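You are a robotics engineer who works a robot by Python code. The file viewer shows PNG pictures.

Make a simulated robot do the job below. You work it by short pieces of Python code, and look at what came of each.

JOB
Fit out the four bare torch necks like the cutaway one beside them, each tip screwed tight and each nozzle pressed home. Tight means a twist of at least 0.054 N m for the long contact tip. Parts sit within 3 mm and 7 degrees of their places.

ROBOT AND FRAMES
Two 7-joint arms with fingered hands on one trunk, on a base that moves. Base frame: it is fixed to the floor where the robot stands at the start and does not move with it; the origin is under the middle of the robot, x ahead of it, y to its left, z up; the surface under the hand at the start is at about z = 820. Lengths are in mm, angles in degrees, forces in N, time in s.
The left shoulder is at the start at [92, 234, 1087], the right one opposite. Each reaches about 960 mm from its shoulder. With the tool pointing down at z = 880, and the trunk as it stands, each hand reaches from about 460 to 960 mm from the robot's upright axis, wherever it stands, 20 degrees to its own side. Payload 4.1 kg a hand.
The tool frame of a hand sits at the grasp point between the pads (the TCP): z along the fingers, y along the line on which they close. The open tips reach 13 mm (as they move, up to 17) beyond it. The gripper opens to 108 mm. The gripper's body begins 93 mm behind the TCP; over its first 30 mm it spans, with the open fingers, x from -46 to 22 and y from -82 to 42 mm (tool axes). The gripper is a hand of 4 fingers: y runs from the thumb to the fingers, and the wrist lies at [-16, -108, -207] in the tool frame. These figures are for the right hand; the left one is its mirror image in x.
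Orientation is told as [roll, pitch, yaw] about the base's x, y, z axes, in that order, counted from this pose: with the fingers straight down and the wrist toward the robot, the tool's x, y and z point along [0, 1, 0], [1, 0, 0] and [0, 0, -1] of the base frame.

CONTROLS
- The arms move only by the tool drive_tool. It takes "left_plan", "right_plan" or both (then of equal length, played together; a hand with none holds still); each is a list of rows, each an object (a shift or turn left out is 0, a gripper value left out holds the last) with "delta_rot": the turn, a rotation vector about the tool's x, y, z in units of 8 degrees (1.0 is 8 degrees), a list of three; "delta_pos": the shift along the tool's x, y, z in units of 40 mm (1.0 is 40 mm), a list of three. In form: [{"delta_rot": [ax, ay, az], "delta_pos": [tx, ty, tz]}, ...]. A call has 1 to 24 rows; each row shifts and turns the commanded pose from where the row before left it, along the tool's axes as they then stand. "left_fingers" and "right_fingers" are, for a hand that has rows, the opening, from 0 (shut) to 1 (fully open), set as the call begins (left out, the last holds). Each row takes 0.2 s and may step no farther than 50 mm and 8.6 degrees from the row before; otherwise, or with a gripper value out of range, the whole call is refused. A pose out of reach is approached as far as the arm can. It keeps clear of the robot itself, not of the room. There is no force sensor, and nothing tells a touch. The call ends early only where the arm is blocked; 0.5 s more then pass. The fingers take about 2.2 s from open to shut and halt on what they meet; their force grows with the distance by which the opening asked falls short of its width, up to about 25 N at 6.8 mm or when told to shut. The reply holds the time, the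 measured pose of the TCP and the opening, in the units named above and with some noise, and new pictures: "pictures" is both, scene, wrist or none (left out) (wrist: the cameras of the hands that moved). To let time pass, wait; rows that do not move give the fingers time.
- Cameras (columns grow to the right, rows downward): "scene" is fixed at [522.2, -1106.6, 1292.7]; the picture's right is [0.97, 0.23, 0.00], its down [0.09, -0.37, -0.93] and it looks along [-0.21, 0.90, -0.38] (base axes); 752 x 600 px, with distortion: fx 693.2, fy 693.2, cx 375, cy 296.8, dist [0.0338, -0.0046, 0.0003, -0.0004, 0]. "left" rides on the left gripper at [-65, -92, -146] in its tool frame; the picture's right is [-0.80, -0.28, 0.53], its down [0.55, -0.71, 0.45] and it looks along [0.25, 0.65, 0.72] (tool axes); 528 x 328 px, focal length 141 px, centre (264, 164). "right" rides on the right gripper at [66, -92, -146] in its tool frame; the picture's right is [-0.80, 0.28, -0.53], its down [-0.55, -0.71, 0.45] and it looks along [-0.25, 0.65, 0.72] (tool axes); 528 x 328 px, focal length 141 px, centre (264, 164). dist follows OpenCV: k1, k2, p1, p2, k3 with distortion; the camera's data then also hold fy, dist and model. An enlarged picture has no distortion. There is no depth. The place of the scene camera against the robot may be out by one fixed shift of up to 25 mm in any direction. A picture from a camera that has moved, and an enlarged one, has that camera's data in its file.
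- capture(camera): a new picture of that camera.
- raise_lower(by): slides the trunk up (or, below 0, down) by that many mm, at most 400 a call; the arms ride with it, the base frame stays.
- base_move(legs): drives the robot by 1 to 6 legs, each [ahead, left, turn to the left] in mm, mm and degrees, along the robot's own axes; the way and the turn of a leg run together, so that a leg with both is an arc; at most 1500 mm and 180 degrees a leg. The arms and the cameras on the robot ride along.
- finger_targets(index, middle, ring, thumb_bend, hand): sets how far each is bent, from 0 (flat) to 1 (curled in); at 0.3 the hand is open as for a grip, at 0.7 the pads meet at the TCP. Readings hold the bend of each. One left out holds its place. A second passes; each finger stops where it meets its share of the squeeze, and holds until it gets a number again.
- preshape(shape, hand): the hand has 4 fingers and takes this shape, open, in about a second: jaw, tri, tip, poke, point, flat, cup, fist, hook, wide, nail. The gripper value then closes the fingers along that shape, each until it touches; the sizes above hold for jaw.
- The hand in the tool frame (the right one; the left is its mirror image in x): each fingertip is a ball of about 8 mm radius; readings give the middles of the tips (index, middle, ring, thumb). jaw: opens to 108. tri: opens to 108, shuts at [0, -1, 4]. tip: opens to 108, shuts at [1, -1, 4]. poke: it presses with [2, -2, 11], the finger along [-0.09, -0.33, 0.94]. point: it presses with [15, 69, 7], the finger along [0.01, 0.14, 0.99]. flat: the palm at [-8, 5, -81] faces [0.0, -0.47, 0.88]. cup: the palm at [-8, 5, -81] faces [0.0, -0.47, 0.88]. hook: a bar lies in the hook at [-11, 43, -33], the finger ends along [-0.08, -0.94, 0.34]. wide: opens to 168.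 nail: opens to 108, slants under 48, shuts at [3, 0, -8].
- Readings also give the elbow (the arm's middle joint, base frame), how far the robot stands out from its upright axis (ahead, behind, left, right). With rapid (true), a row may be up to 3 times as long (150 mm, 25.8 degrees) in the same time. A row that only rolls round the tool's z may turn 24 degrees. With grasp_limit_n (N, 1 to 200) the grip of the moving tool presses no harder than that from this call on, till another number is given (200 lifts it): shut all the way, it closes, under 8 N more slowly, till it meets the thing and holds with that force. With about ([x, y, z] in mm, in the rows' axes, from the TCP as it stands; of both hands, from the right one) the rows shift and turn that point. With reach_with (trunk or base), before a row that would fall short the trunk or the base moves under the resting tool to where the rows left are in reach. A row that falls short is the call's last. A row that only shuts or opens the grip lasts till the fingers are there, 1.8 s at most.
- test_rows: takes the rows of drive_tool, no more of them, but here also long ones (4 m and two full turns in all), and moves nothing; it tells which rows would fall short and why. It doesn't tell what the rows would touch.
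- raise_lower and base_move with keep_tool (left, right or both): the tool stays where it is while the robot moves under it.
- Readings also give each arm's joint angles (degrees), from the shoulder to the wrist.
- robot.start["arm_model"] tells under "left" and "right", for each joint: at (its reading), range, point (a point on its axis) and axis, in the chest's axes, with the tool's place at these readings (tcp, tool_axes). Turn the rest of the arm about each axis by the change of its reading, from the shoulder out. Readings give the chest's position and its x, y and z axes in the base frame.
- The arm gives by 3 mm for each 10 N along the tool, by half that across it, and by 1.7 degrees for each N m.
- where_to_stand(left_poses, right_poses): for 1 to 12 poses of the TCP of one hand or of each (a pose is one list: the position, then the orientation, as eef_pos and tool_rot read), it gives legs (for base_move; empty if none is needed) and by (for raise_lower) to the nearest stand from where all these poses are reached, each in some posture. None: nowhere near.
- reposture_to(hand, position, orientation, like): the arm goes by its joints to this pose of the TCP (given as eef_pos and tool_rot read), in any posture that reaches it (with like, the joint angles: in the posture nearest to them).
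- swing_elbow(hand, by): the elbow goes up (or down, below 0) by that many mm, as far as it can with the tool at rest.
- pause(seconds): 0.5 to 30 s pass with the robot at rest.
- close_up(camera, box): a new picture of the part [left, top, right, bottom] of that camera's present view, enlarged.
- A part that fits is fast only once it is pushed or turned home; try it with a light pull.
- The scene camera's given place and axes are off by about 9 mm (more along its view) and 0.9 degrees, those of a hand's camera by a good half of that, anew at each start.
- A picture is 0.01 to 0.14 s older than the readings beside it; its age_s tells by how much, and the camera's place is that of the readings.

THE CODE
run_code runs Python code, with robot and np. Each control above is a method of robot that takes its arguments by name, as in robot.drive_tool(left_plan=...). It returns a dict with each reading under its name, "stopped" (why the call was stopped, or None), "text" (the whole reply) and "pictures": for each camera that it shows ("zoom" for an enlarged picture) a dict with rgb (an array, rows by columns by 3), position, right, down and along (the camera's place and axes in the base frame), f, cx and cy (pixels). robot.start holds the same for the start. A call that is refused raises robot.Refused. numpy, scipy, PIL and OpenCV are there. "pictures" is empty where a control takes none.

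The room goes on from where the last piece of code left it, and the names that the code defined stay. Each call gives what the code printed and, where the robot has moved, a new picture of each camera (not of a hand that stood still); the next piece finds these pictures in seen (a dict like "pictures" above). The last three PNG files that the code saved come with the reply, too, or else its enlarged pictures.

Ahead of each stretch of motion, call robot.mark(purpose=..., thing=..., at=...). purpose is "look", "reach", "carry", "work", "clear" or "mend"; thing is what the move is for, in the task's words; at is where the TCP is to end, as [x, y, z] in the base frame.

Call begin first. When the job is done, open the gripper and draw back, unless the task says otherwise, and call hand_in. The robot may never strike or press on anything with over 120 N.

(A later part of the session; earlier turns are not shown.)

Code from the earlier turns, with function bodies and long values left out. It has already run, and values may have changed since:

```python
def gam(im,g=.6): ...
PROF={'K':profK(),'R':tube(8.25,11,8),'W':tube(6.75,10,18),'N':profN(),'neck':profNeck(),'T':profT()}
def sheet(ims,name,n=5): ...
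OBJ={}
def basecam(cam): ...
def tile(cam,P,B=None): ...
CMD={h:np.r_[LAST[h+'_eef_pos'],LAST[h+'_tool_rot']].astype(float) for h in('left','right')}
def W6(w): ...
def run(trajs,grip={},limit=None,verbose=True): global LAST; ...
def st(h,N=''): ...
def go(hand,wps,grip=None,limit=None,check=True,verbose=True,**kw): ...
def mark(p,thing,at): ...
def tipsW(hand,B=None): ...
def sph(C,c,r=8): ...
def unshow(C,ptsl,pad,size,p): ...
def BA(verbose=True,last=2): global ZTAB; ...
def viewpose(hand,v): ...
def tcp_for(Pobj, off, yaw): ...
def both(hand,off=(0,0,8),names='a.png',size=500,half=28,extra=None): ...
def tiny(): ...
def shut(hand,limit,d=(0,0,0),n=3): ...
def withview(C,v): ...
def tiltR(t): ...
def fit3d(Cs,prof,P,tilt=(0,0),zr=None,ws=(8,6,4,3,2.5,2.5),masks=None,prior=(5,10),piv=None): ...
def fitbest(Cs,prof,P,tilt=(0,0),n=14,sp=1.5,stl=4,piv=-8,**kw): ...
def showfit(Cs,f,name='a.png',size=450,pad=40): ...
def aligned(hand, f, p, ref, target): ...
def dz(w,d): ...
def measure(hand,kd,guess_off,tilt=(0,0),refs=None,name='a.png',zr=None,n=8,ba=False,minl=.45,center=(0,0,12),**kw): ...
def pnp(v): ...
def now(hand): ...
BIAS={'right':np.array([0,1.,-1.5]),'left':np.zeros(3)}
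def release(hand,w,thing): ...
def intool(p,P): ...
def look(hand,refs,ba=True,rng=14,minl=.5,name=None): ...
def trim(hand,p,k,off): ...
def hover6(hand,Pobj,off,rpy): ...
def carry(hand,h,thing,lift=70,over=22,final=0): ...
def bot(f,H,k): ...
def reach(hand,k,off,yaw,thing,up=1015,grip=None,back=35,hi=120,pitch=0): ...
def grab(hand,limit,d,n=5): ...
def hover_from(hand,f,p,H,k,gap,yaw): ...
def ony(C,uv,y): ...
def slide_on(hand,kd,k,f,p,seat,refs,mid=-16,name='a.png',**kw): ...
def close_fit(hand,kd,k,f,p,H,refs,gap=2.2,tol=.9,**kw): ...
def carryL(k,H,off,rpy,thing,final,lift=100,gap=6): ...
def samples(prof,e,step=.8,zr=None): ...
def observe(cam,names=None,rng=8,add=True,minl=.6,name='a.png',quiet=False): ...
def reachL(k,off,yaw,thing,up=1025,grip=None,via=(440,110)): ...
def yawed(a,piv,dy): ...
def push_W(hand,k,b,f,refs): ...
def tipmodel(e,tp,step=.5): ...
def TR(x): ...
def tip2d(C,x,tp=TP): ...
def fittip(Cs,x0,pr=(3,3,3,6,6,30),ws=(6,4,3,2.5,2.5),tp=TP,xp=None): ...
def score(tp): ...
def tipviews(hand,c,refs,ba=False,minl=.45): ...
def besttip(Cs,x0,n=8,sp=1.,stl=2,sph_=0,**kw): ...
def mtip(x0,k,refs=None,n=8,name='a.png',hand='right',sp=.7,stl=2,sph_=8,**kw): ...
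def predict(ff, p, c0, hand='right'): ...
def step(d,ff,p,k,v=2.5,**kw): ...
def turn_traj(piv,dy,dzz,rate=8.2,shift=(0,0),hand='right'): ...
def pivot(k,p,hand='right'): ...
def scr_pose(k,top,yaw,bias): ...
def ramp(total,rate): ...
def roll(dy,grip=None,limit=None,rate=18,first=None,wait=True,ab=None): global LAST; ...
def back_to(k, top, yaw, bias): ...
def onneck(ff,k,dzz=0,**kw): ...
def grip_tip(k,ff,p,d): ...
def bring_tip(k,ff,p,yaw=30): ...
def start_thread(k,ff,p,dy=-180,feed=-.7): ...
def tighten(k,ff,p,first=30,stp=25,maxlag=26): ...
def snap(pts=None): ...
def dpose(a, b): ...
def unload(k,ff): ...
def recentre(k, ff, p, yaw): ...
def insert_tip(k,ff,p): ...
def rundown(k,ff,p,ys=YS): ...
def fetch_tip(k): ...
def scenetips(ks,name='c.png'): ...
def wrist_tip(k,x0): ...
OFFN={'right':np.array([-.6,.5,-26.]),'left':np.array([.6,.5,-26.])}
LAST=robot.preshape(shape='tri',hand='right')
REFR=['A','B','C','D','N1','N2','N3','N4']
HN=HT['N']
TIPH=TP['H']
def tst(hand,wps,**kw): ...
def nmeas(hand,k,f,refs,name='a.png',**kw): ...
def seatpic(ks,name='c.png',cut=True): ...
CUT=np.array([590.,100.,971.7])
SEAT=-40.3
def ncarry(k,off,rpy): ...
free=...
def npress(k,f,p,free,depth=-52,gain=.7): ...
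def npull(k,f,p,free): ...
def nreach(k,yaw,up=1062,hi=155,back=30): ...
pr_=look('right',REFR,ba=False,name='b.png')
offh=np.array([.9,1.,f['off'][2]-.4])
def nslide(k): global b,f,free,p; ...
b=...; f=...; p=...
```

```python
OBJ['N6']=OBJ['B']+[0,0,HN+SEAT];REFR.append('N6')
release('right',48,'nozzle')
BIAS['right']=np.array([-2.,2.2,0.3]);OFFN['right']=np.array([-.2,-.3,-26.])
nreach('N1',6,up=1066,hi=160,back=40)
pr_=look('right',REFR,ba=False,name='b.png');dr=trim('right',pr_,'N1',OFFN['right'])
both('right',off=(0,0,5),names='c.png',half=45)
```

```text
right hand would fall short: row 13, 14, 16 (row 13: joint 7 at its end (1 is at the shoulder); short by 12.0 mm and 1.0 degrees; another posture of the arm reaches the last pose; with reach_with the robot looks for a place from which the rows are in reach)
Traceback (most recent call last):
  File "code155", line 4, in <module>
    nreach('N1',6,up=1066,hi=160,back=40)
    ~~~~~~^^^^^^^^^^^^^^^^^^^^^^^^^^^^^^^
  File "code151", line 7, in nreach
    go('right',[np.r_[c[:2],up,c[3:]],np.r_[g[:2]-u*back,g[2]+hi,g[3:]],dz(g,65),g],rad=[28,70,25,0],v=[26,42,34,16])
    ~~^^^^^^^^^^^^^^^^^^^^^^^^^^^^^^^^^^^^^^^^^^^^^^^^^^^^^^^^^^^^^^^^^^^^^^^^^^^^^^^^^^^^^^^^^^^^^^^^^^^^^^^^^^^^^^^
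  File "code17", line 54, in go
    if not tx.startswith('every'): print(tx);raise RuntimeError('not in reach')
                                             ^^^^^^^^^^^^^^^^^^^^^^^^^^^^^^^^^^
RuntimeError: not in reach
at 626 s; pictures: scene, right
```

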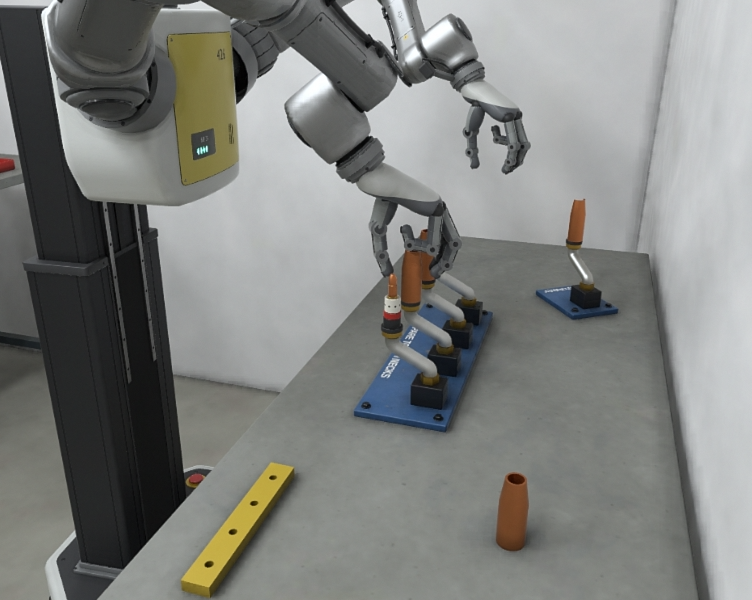

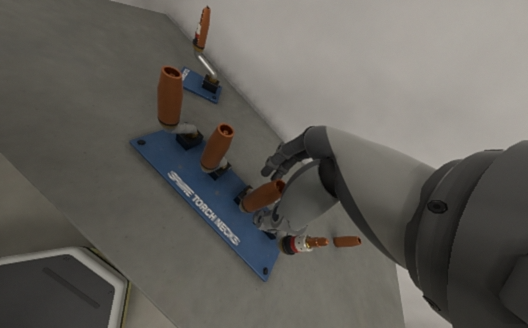

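```python
nreach('N1',-20,up=1066,hi=160,back=40)
pr_=look('right',REFR,ba=False,name='b.png');dr=trim('right',pr_,'N1',OFFN['right'])
both('right',off=(0,0,5),names='c.png',half=45)
```

```text
[right t=630.1 n=19] at [ 533.2 -552.8  866.8    0.    -0.2  -19.4] err [ 0.08 -0.08  0.6   0.   -0.2   0.6 ] w=47.8 tips=[[8.5, 30.4, 5.1], [-8.7, 31.2, 4.3], [-27.3, -7.7, -59.6], [-3.3, -32.8, 2.9]] elbow=[179.1, -601.6, 1293.7]
right N1:0.84(2.7,3.7)
tool [ 533.67 -552.29  866.83    0.08   -0.21  -19.6 ] -cmd [ 0.55  0.42  0.63  0.08 -0.21  0.4 ] eps [ 0.66  0.53 -0.08 -0.01  0.01 -0.  ]
N1 in tool [  0.66  -3.2  -25.68] trim [-2.44  1.78 -0.33]
at 630 s; pictures: scene, right, b.png, c.png
```

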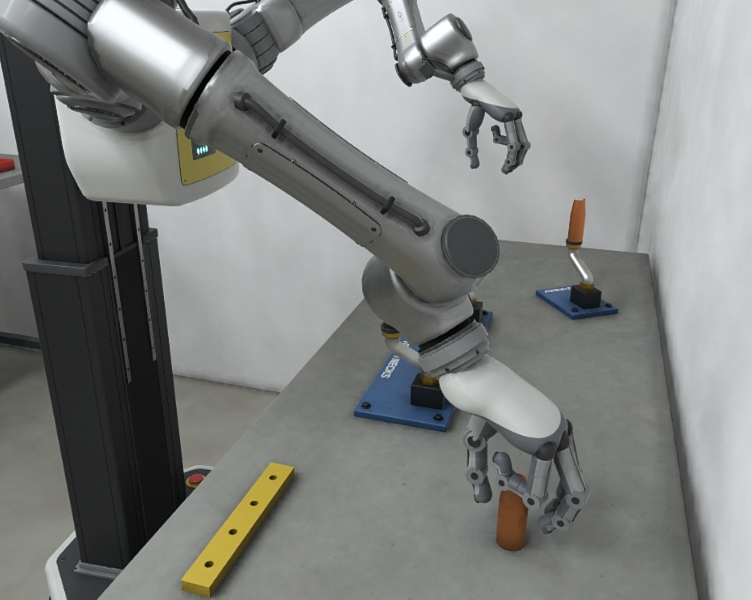

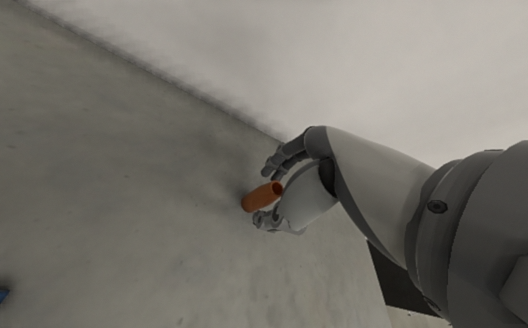

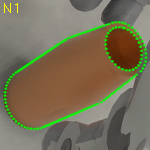

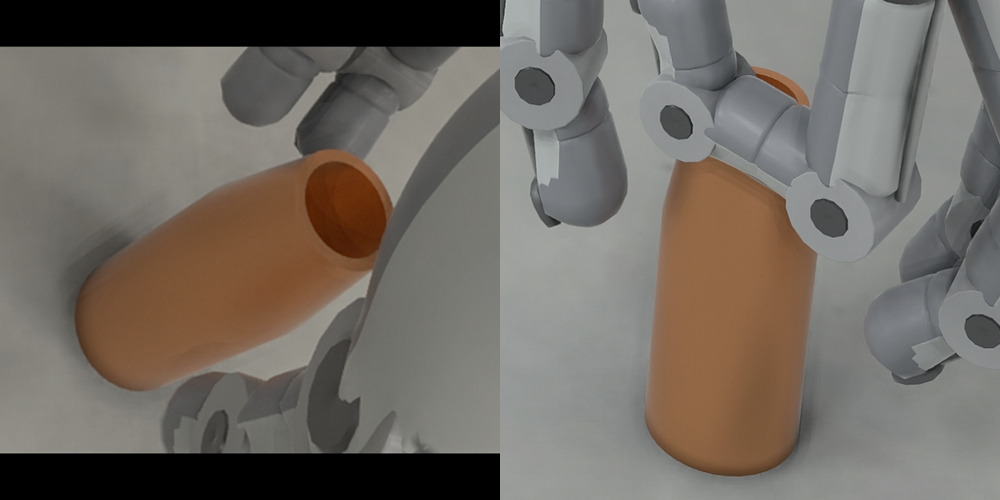

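```python
grab('right',25,dr*[1,1,0],n=4);REFR.remove('N1')
f,p=measure('right','N',OFFN['right'],refs=REFR,center=(0,0,8),piv=-30,stl=1,sp=1,n=10,name='b.png')
BIAS['right']=np.array([-2.5,.7,-1.]);offh=np.array([-.5,.8,f['off'][2]-.4])
c=CMD['right'].copy()
for yw in (12,6,0,-6):
    h=hover6('right',OBJ['A']+[0,0,HN+TIPH+7],offh,[1,-1,yw]);u=h[:2]-c[:2];u/=np.linalg.norm(u)
    print(yw,tst('right',[dz(c,110),np.r_[h[:2]-u*62,h[2]+18,h[3:]],dz(h,14),h,dz(h,-90)],rad=[75,45,11,0,0],v=[32,40,26,10,30]))
```

```text
[right t=631.4 n=4] at [ 532.1 -549.5  868.2   -0.1   -0.3  -19.4] err [ 1.42  1.44  2.   -0.1  -0.3   0.6 ] w=19.2 tips=[[9.7, 14.2, 4.5], [-9.7, 15.9, 4.2], [-27.3, -7.7, -59.6], [-1.4, -23.1, 3.4]] elbow=[179.1, -601.6, 1293.7]
tool [ 532.21 -550.96  866.79   -0.04   -0.23  -19.43] -cmd [ 1.53 -0.03  0.59 -0.04 -0.23  0.57] refs 0 eps [0. 0. 0. 0. 0. 0.] 
 part [ 529.83 -552.77  893.01] tilt [ 1.23 -0.69] in tool [ -2.51  -1.54 -26.22] inl [0.29, 0.4] sd [0.09 0.16 0.1  0.17 0.1 ]
12 ('every row is in reach', 18)
6 ('every row is in reach', 18)
0 ('every row is in reach', 18)
-6 ('every row is in reach', 18)
at 631 s; pictures: scene, right, b.png
```

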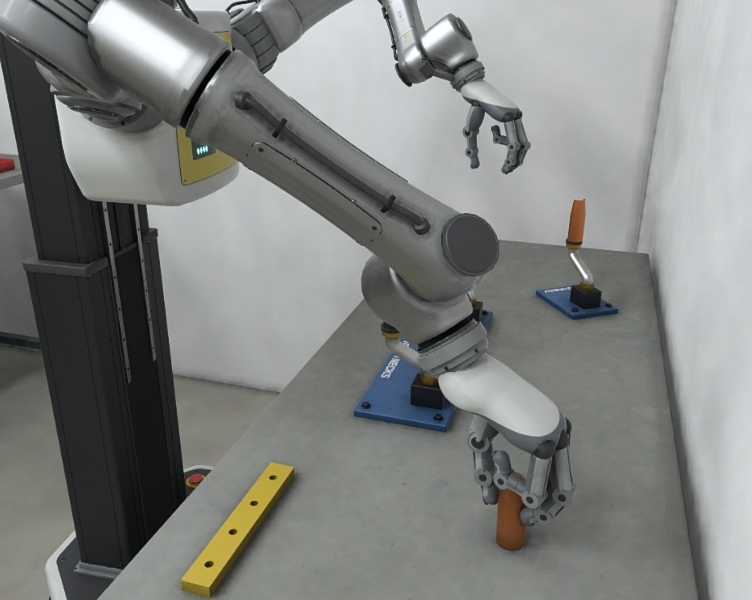

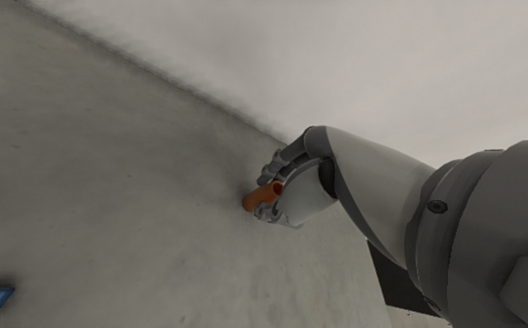

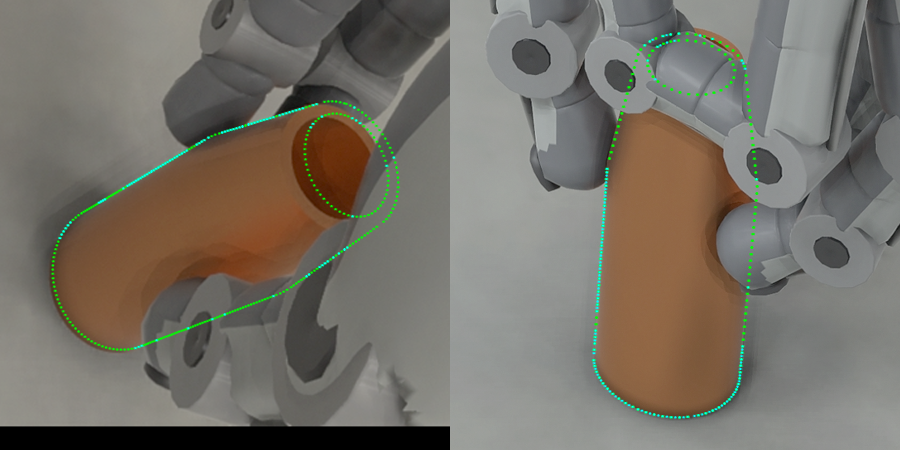

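```python
def fitbest(Cs,prof,P,tilt=(0,0),n=14,sp=1.5,stl=4,piv=-8,**kw):
    rs=np.random.RandomState(0);best=None;sc=lambda f:np.prod(f['inl'])*f['n']**.3
    for i in range(n*2):
        t=np.array(tilt)+(i>0)*rs.randn(2)*stl;p=P+(i>0)*rs.randn(3)*sp+(tiltR(tilt)-tiltR(t))@[0,0,piv]
        f=fit3d(Cs,prof,p,t,**kw)
        if best is None or sc(f)>sc(best):best=f
    return best
ncarry('A',offh,[1,-1,10])
f,p=measure('right','N',offh,refs=REFR,center=(0,0,14),piv=-30,stl=3,sp=1,n=10);b=bot(f,HN,'A')
```

```text
[right t=634.7 n=14] at [ 364.5 -322.9 1052.7    0.9   -1.4   10.7] err [-3.77 -0.57 -0.22 -0.1  -0.4   0.7 ] w=15.8 tips=[[9.7, 14.2, 4.5], [-8.4, 14.0, 4.1], [-26.2, -3.6, -71.1], [-0.6, -19.9, 2.8]] elbow=[80.7, -623.5, 1372.1]
tool [ 365.63 -322.13 1052.01    0.93   -1.4    10.62] -cmd [-2.64  0.19 -0.92 -0.07 -0.4   0.62] refs 7 eps [ 0.05  0.18 -1.31 -0.08  0.1   0.06] 
 part [ 364.61 -323.12 1077.99] tilt [ 0.32 -0.44] in tool [ -0.36  -0.55 -26.01] inl [0.45, 0.65] sd [0.06 0.08 0.06 0.12 0.08]
bottom rel. neck top [-1.11 -0.2  34.73]
at 635 s; pictures: scene, right, a.png
```

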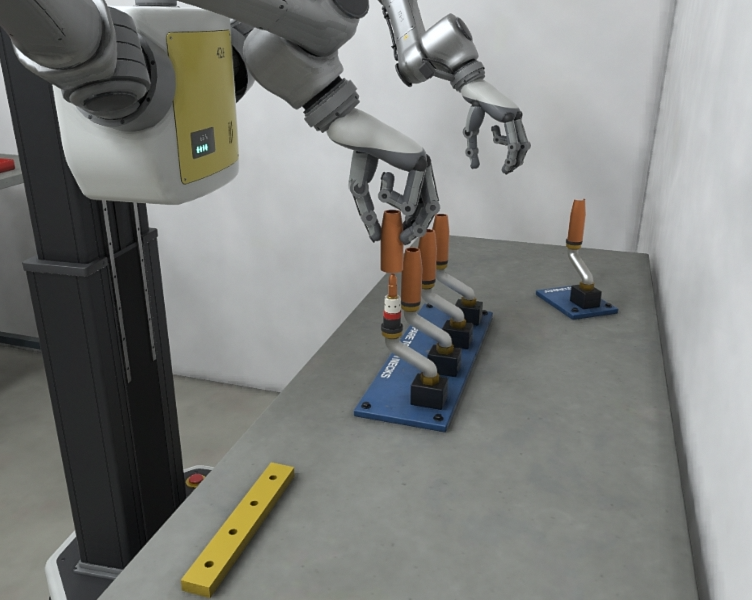

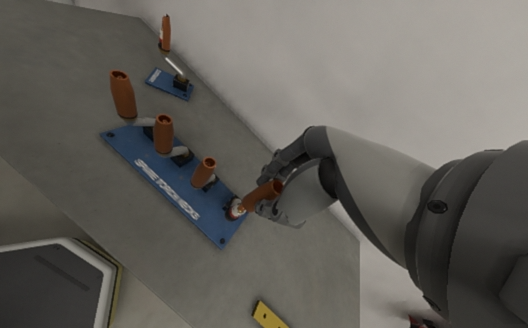

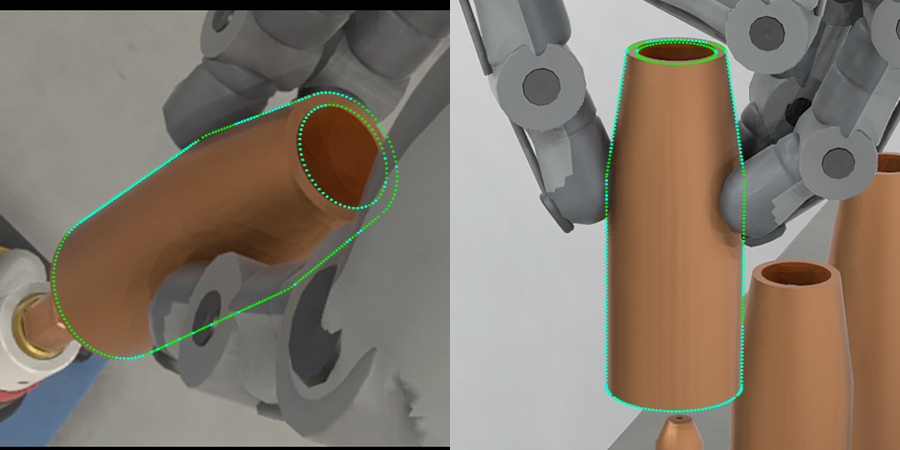

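```python
nslide('A')
```

```text
[right t=636.0 n=4] at [ 366.7 -322.9 1019.5    0.3   -0.9   10.6] err [-3.03 -1.03 -0.19 -0.46 -0.39  0.6 ] w=15.8 tips=[[9.7, 14.2, 4.5], [-8.4, 14.0, 4.1], [-26.2, -3.6, -71.1], [-0.6, -19.9, 2.8]] elbow=[101.9, -614.9, 1370.4]
tool [ 367.76 -322.62 1018.79    0.54   -0.78   10.66] -cmd [-1.96 -0.74 -0.9  -0.22 -0.27  0.66] refs 6 eps [ 0.56 -0.9  -0.44  0.04  0.11  0.  ] 
 part [ 366.67 -323.28 1044.94] tilt [-0.18  0.02] in tool [ -0.2   -0.84 -26.16] inl [0.5, 0.69] sd [0.06 0.07 0.05 0.11 0.08]
bottom rel. neck top [ 0.38 -0.99  1.67]
[right t=637.1 n=3] at [ 368.6 -322.2 1002.9    0.3   -0.9   10.6] err [-0.74 -1.17  0.88 -0.64 -0.34  0.6 ] w=15.8 tips=[[9.7, 14.2, 4.5], [-8.4, 14.0, 4.1], [-26.2, -3.6, -71.1], [-0.6, -19.9, 2.8]] elbow=[111.7, -616.1, 1365.1]
tool [ 368.33 -321.51 1002.39    0.52   -0.79   10.65] -cmd [-1.01 -0.48  0.37 -0.42 -0.23  0.65] refs 5 eps [ 1.38 -0.28 -0.61  0.05  0.06  0.07] 
 part [ 367.41 -322.27 1028.04] tilt [-0.14  0.06] in tool [ -0.34  -0.68 -25.66] inl [0.53, 0.63] sd [0.06 0.07 0.06 0.11 0.09]
bottom rel. neck top [  1.07   0.07 -15.23]
[right t=638.4 n=4] at [ 367.  -321.7  987.     0.7   -1.1   10.8] err [-1.66 -0.56  2.75 -0.32 -0.49  0.8 ] w=15.5 tips=[[9.7, 14.2, 4.5], [-8.4, 14.0, 4.1], [-26.2, -3.6, -71.1], [-0.6, -19.9, 2.8]] elbow=[117.8, -615.5, 1357.3]
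tool [ 367.16 -321.53  985.83    0.93   -0.98   10.71] -cmd [-1.51 -0.39  1.58 -0.09 -0.36  0.71] refs 6 eps [ 0.83  0.92 -0.51  0.07  0.15  0.07] 
 part [ 366.13 -321.98 1011.99] tilt [-0.74 -0.38] in tool [  0.17  -0.64 -26.18] inl [0.51, 0.61] sd [0.06 0.07 0.06 0.11 0.09]
bottom rel. neck top [  0.34  -0.38 -31.27]
at 638 s; pictures: scene, right, c.png, b.png, a.png
```

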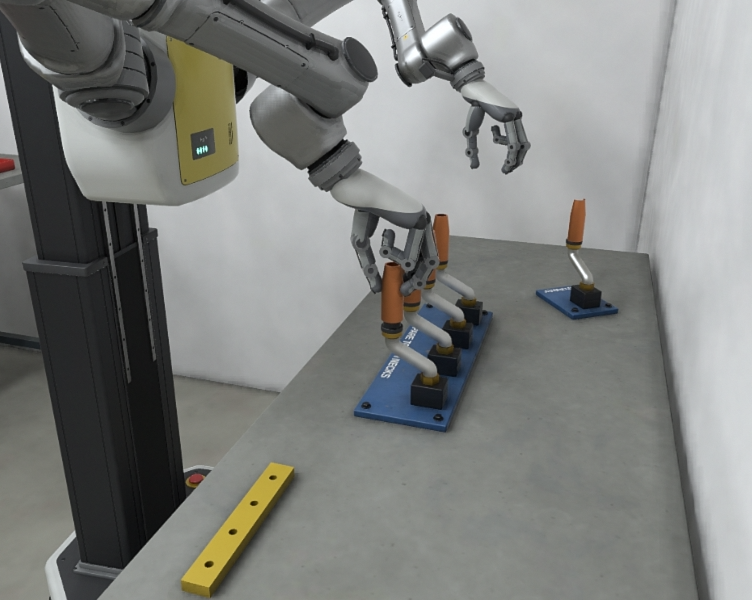

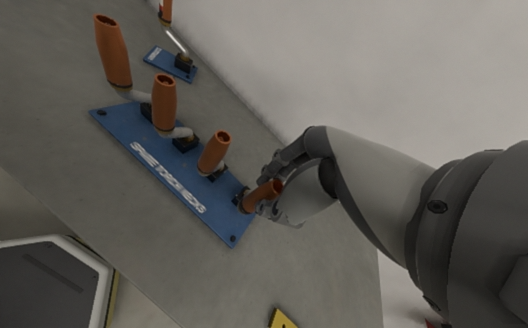

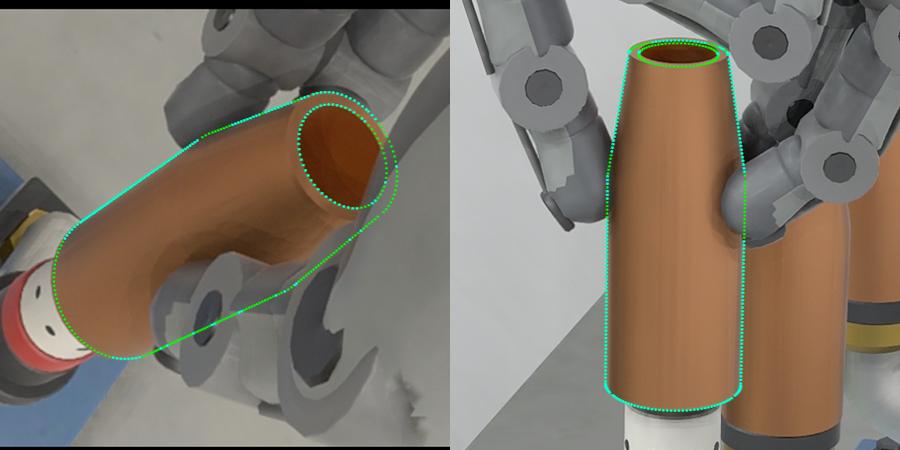

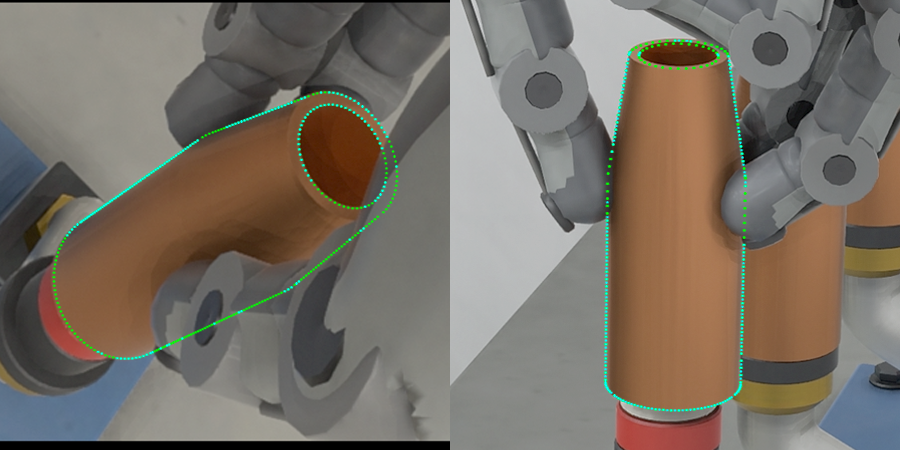

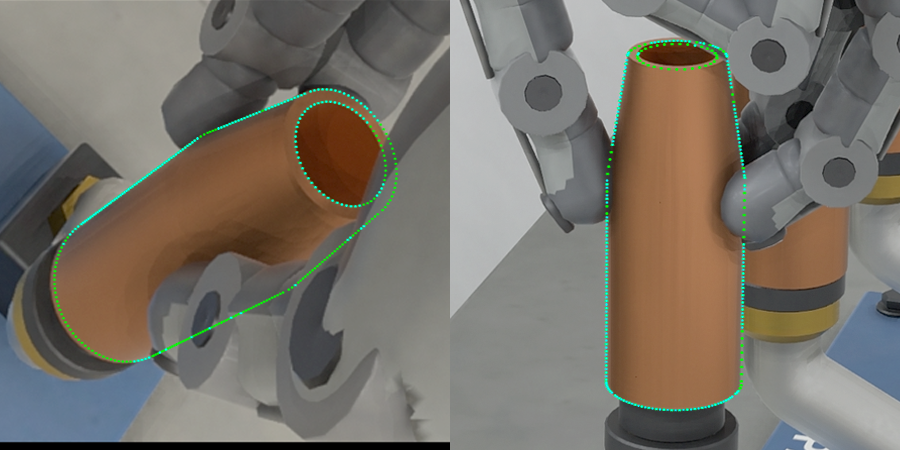

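```python
f,p,b=npress('A',f,p,-.3,gain=.6)
seatpic('A',name='b.png')
if b[2]<-39.9: f,p,b=npull('A',f,p,-.3)
```

```text
shift [-0.02 -0.12 33.16  0.48  0.15 -0.  ]
[right t=639.9 n=5] at [ 367.2 -321.   975.4    1.2   -1.3   10.3] err [-1.44  0.26 10.   -0.29 -0.84  0.3 ] w=17.6 tips=[[8.6, 13.0, 3.4], [-8.8, 14.6, 4.0], [-26.2, -3.6, -71.1], [-0.6, -19.9, 2.8]] elbow=[123.2, -613.1, 1354.0]
tool [ 368.24 -320.38  973.85    1.34   -1.18   10.4 ] -cmd [-0.4   0.88  8.45 -0.15 -0.72  0.4 ] refs 6 eps [ 0.03  0.72 -0.85  0.14  0.16 -0.02] 
 part [ 366.73 -321.38 1003.13] tilt [-0.65  0.43] in tool [ -0.02  -1.06 -29.32] inl [0.55, 0.51] sd [0.06 0.07 0.06 0.11 0.09]
bottom rel. neck top [ -0.07   0.33 -40.12]
[right t=641.0 n=3] at [ 367.2 -320.3  977.     1.2   -0.9   10.4] err [-1.44  0.96 -0.95 -0.29 -0.44  0.4 ] w=15.8 tips=[[10.4, 13.7, 4.9], [-8.8, 16.6, 3.9], [-26.2, -3.6, -71.1], [-0.6, -19.9, 2.8]] elbow=[120.7, -617.2, 1352.3]
tool [ 367.19 -321.01  976.64    1.32   -0.9    10.35] -cmd [-1.44  0.25 -1.31 -0.18 -0.44  0.35] refs 6 eps [-0.9  -0.61 -1.37 -0.    0.09 -0.03] 
 part [ 366.69 -322.07 1003.3 ] tilt [-0.28  0.04] in tool [ -0.34  -0.27 -26.68] inl [0.53, 0.54] sd [0.06 0.07 0.06 0.12 0.09]
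bottom rel. neck top [  0.37   0.1  -39.96]
at 641 s; pictures: scene, right, b.png, a.png, c.png
```

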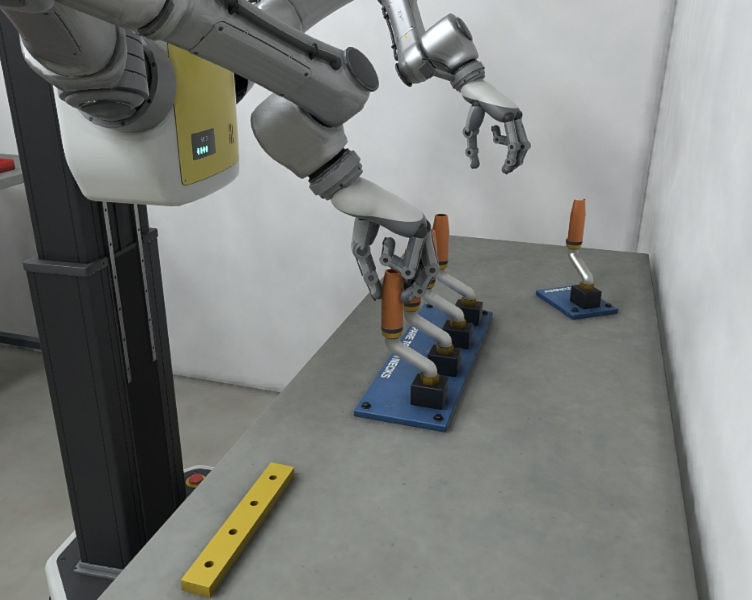

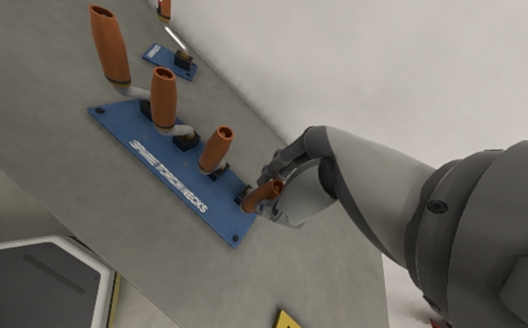

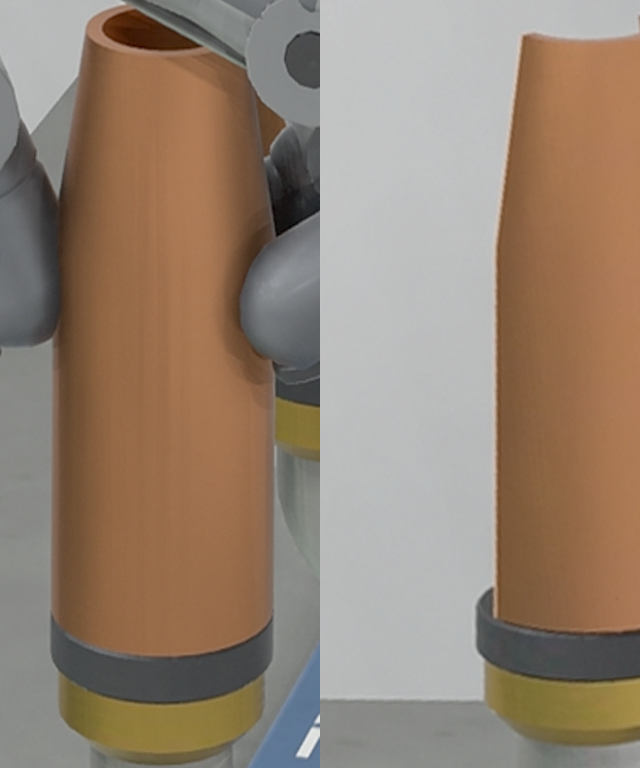

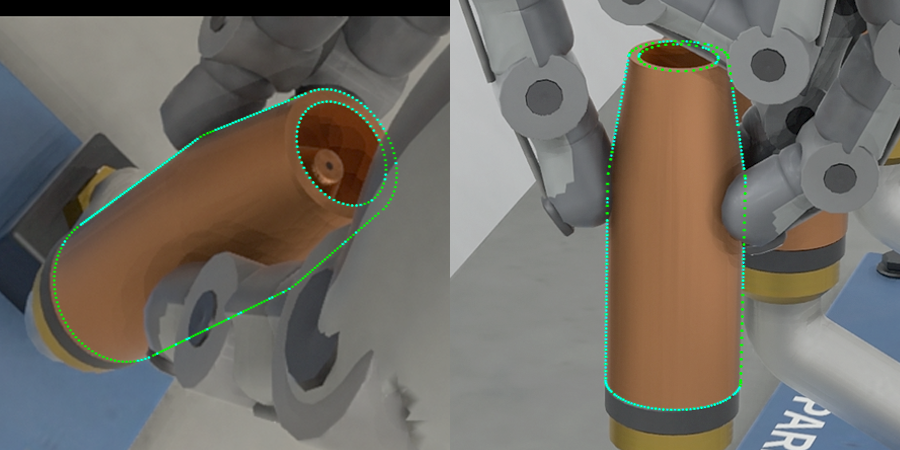

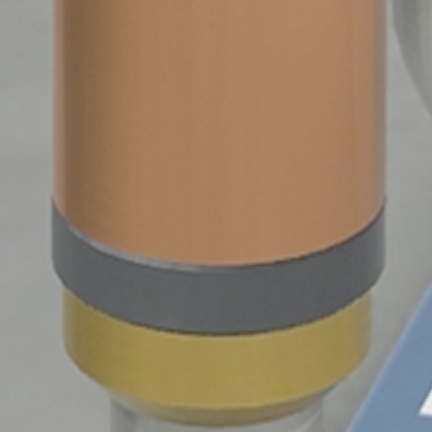

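```python
c=CMD['right'].copy();park=np.array([400,-440,1085,0,0,-15.])
mark('clear','nozzle',park)
run({'right':np.array([CMD['right']])},{'right':50/108},verbose=False)
go('right',[dz(c,85),park],rad=[35,0],v=[24,36])
Bs=basecam('scene');ims=[]
for k in 'ABCD':
    C=tile('scene',OBJ[k]+[0,0,-8],Bs);g=fit3d([C],PROF['N'],OBJ[k]+[0,0,HN+SEAT],(0,0),ws=(3,2.5,2.5),prior=(.5,1.))
    print(k,'bottom',np.round(g['P']+g['R']@[0,0,-HN]-OBJ[k],2),'tilt',np.round(g['tilt'],2),g['inl'])
seatpic('ABCD',cut=False)
ims=[]
for cam in('left','right'):
    B=basecam(cam);C=tile(cam,CUT+[0,0,-10],B);ims.append(gam(C['rgb'],.7))
sheet(ims,'a.png')
```

```text
[right t=645.4 n=9] at [ 395.9 -440.  1087.2   -0.1   -0.3  -14.2] err [-4.1  0.   2.2 -0.1 -0.3  0.8] w=50.6 tips=[[9.3, 33.7, 4.0], [-8.6, 32.5, 4.8], [-27.5, -8.2, -59.9], [-2.6, -34.4, 3.2]] elbow=[33.1, -634.7, 1365.1]
A bottom [  0.31   0.27 -39.94] tilt [-0.06  0.12] [0.64]
B bottom [  0.36  -0.02 -40.16] tilt [-0.2   0.18] [0.39]
C bottom [  0.4   -0.65 -39.7 ] tilt [-0.75  0.15] [0.4]
D bottom [ -0.38  -0.17 -40.04] tilt [-0.24  0.57] [0.37]
at 645 s; pictures: scene, right, c.png, a.png
```

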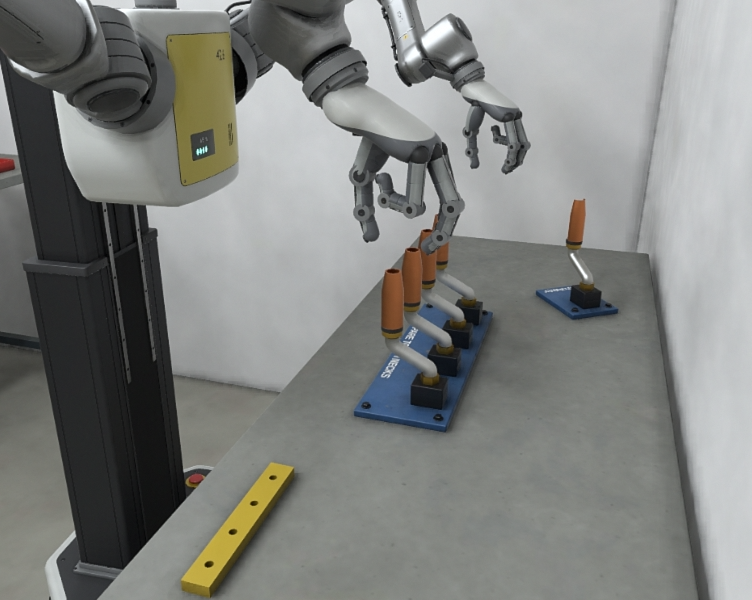

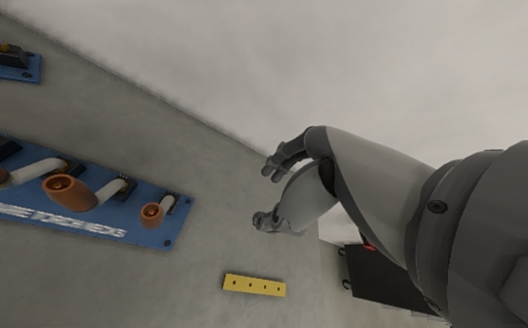

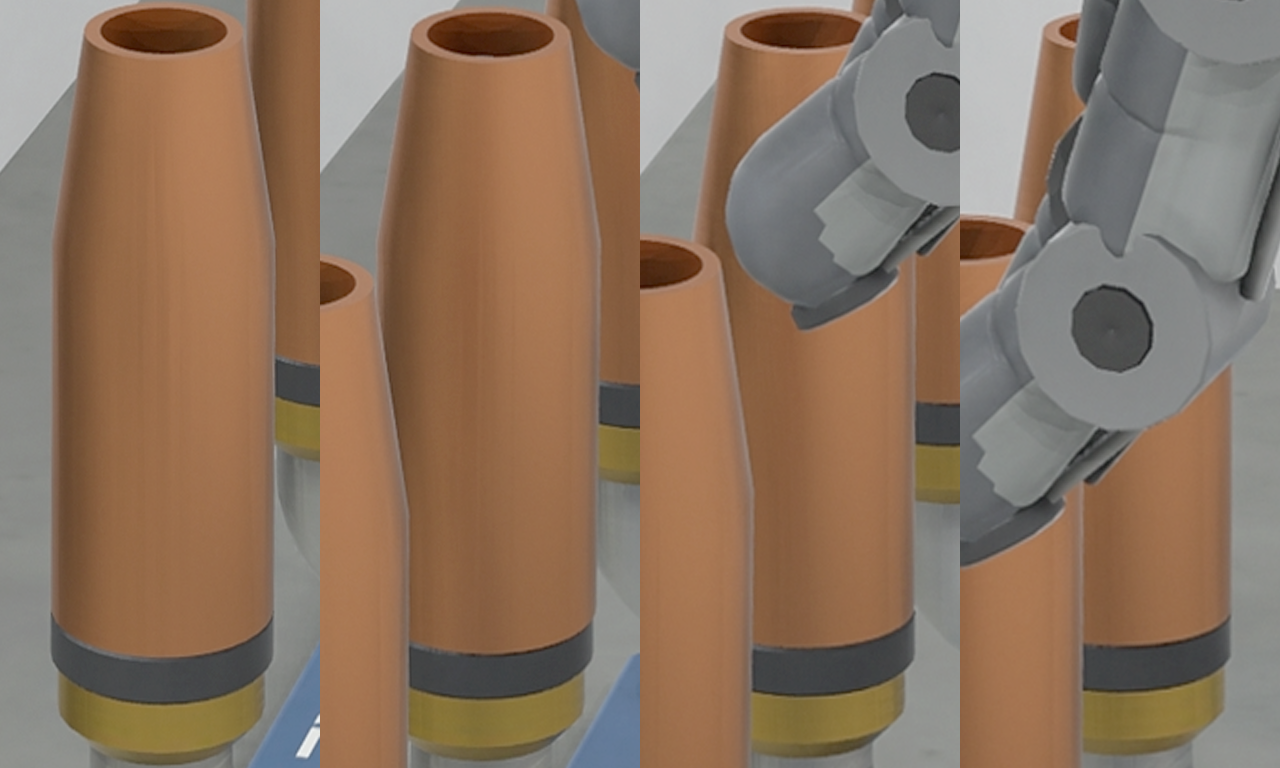

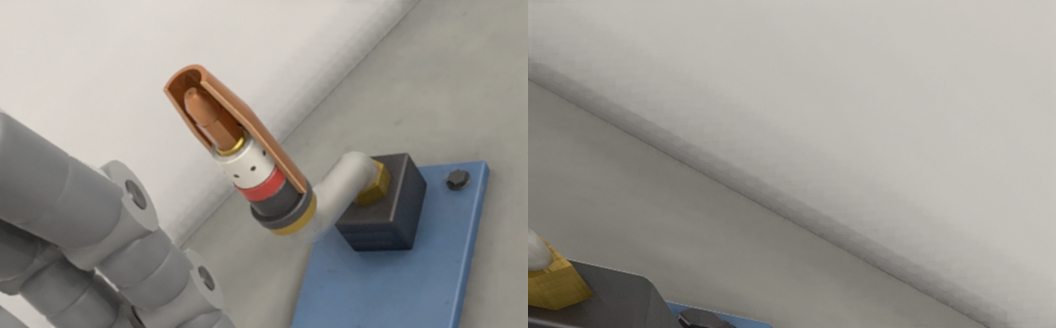

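```python
ims=[]
for cam,k in(('right','A'),('right','B'),('left','D'),('left','C')):
    B=basecam(cam);C=tile(cam,OBJ[k]+[0,0,22],B);ims.append(gam(C['rgb'],.65))
sheet(ims,'a.png',2)
print(LAST['left_grip_width'],LAST['right_grip_width'],LAST['left_eef_pos'],LAST['right_eef_pos'])
```

```text
49.5 50.6 [449.2, 182.8, 1038.8] [395.9, -440.0, 1087.2]
at 645 s; pictures: a.png
```

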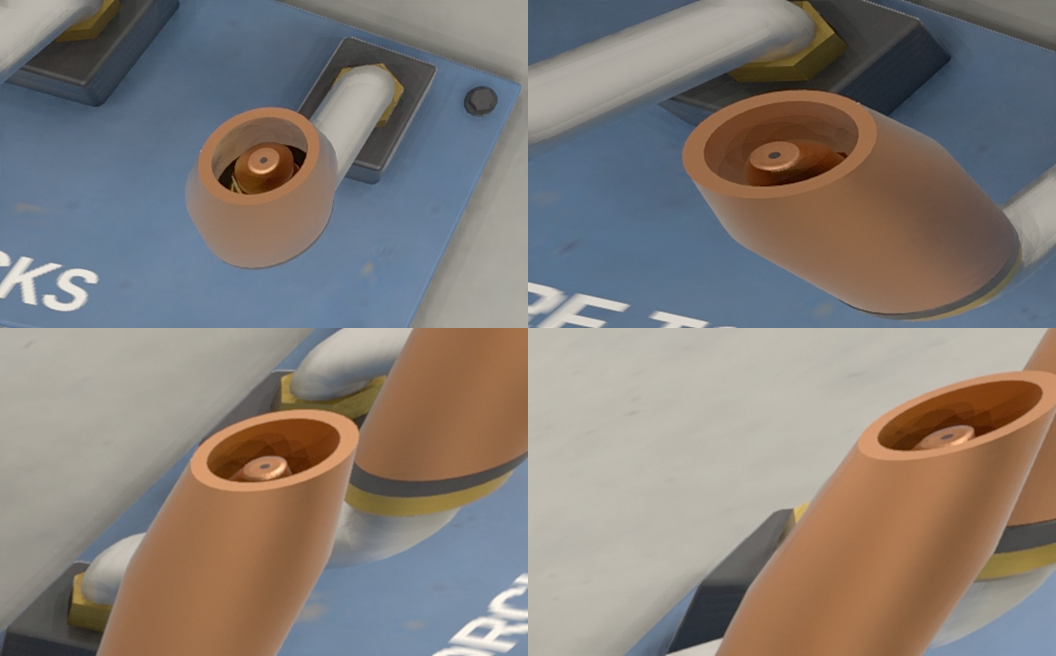

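Request:
hand_in()

```text
Handed in.
```

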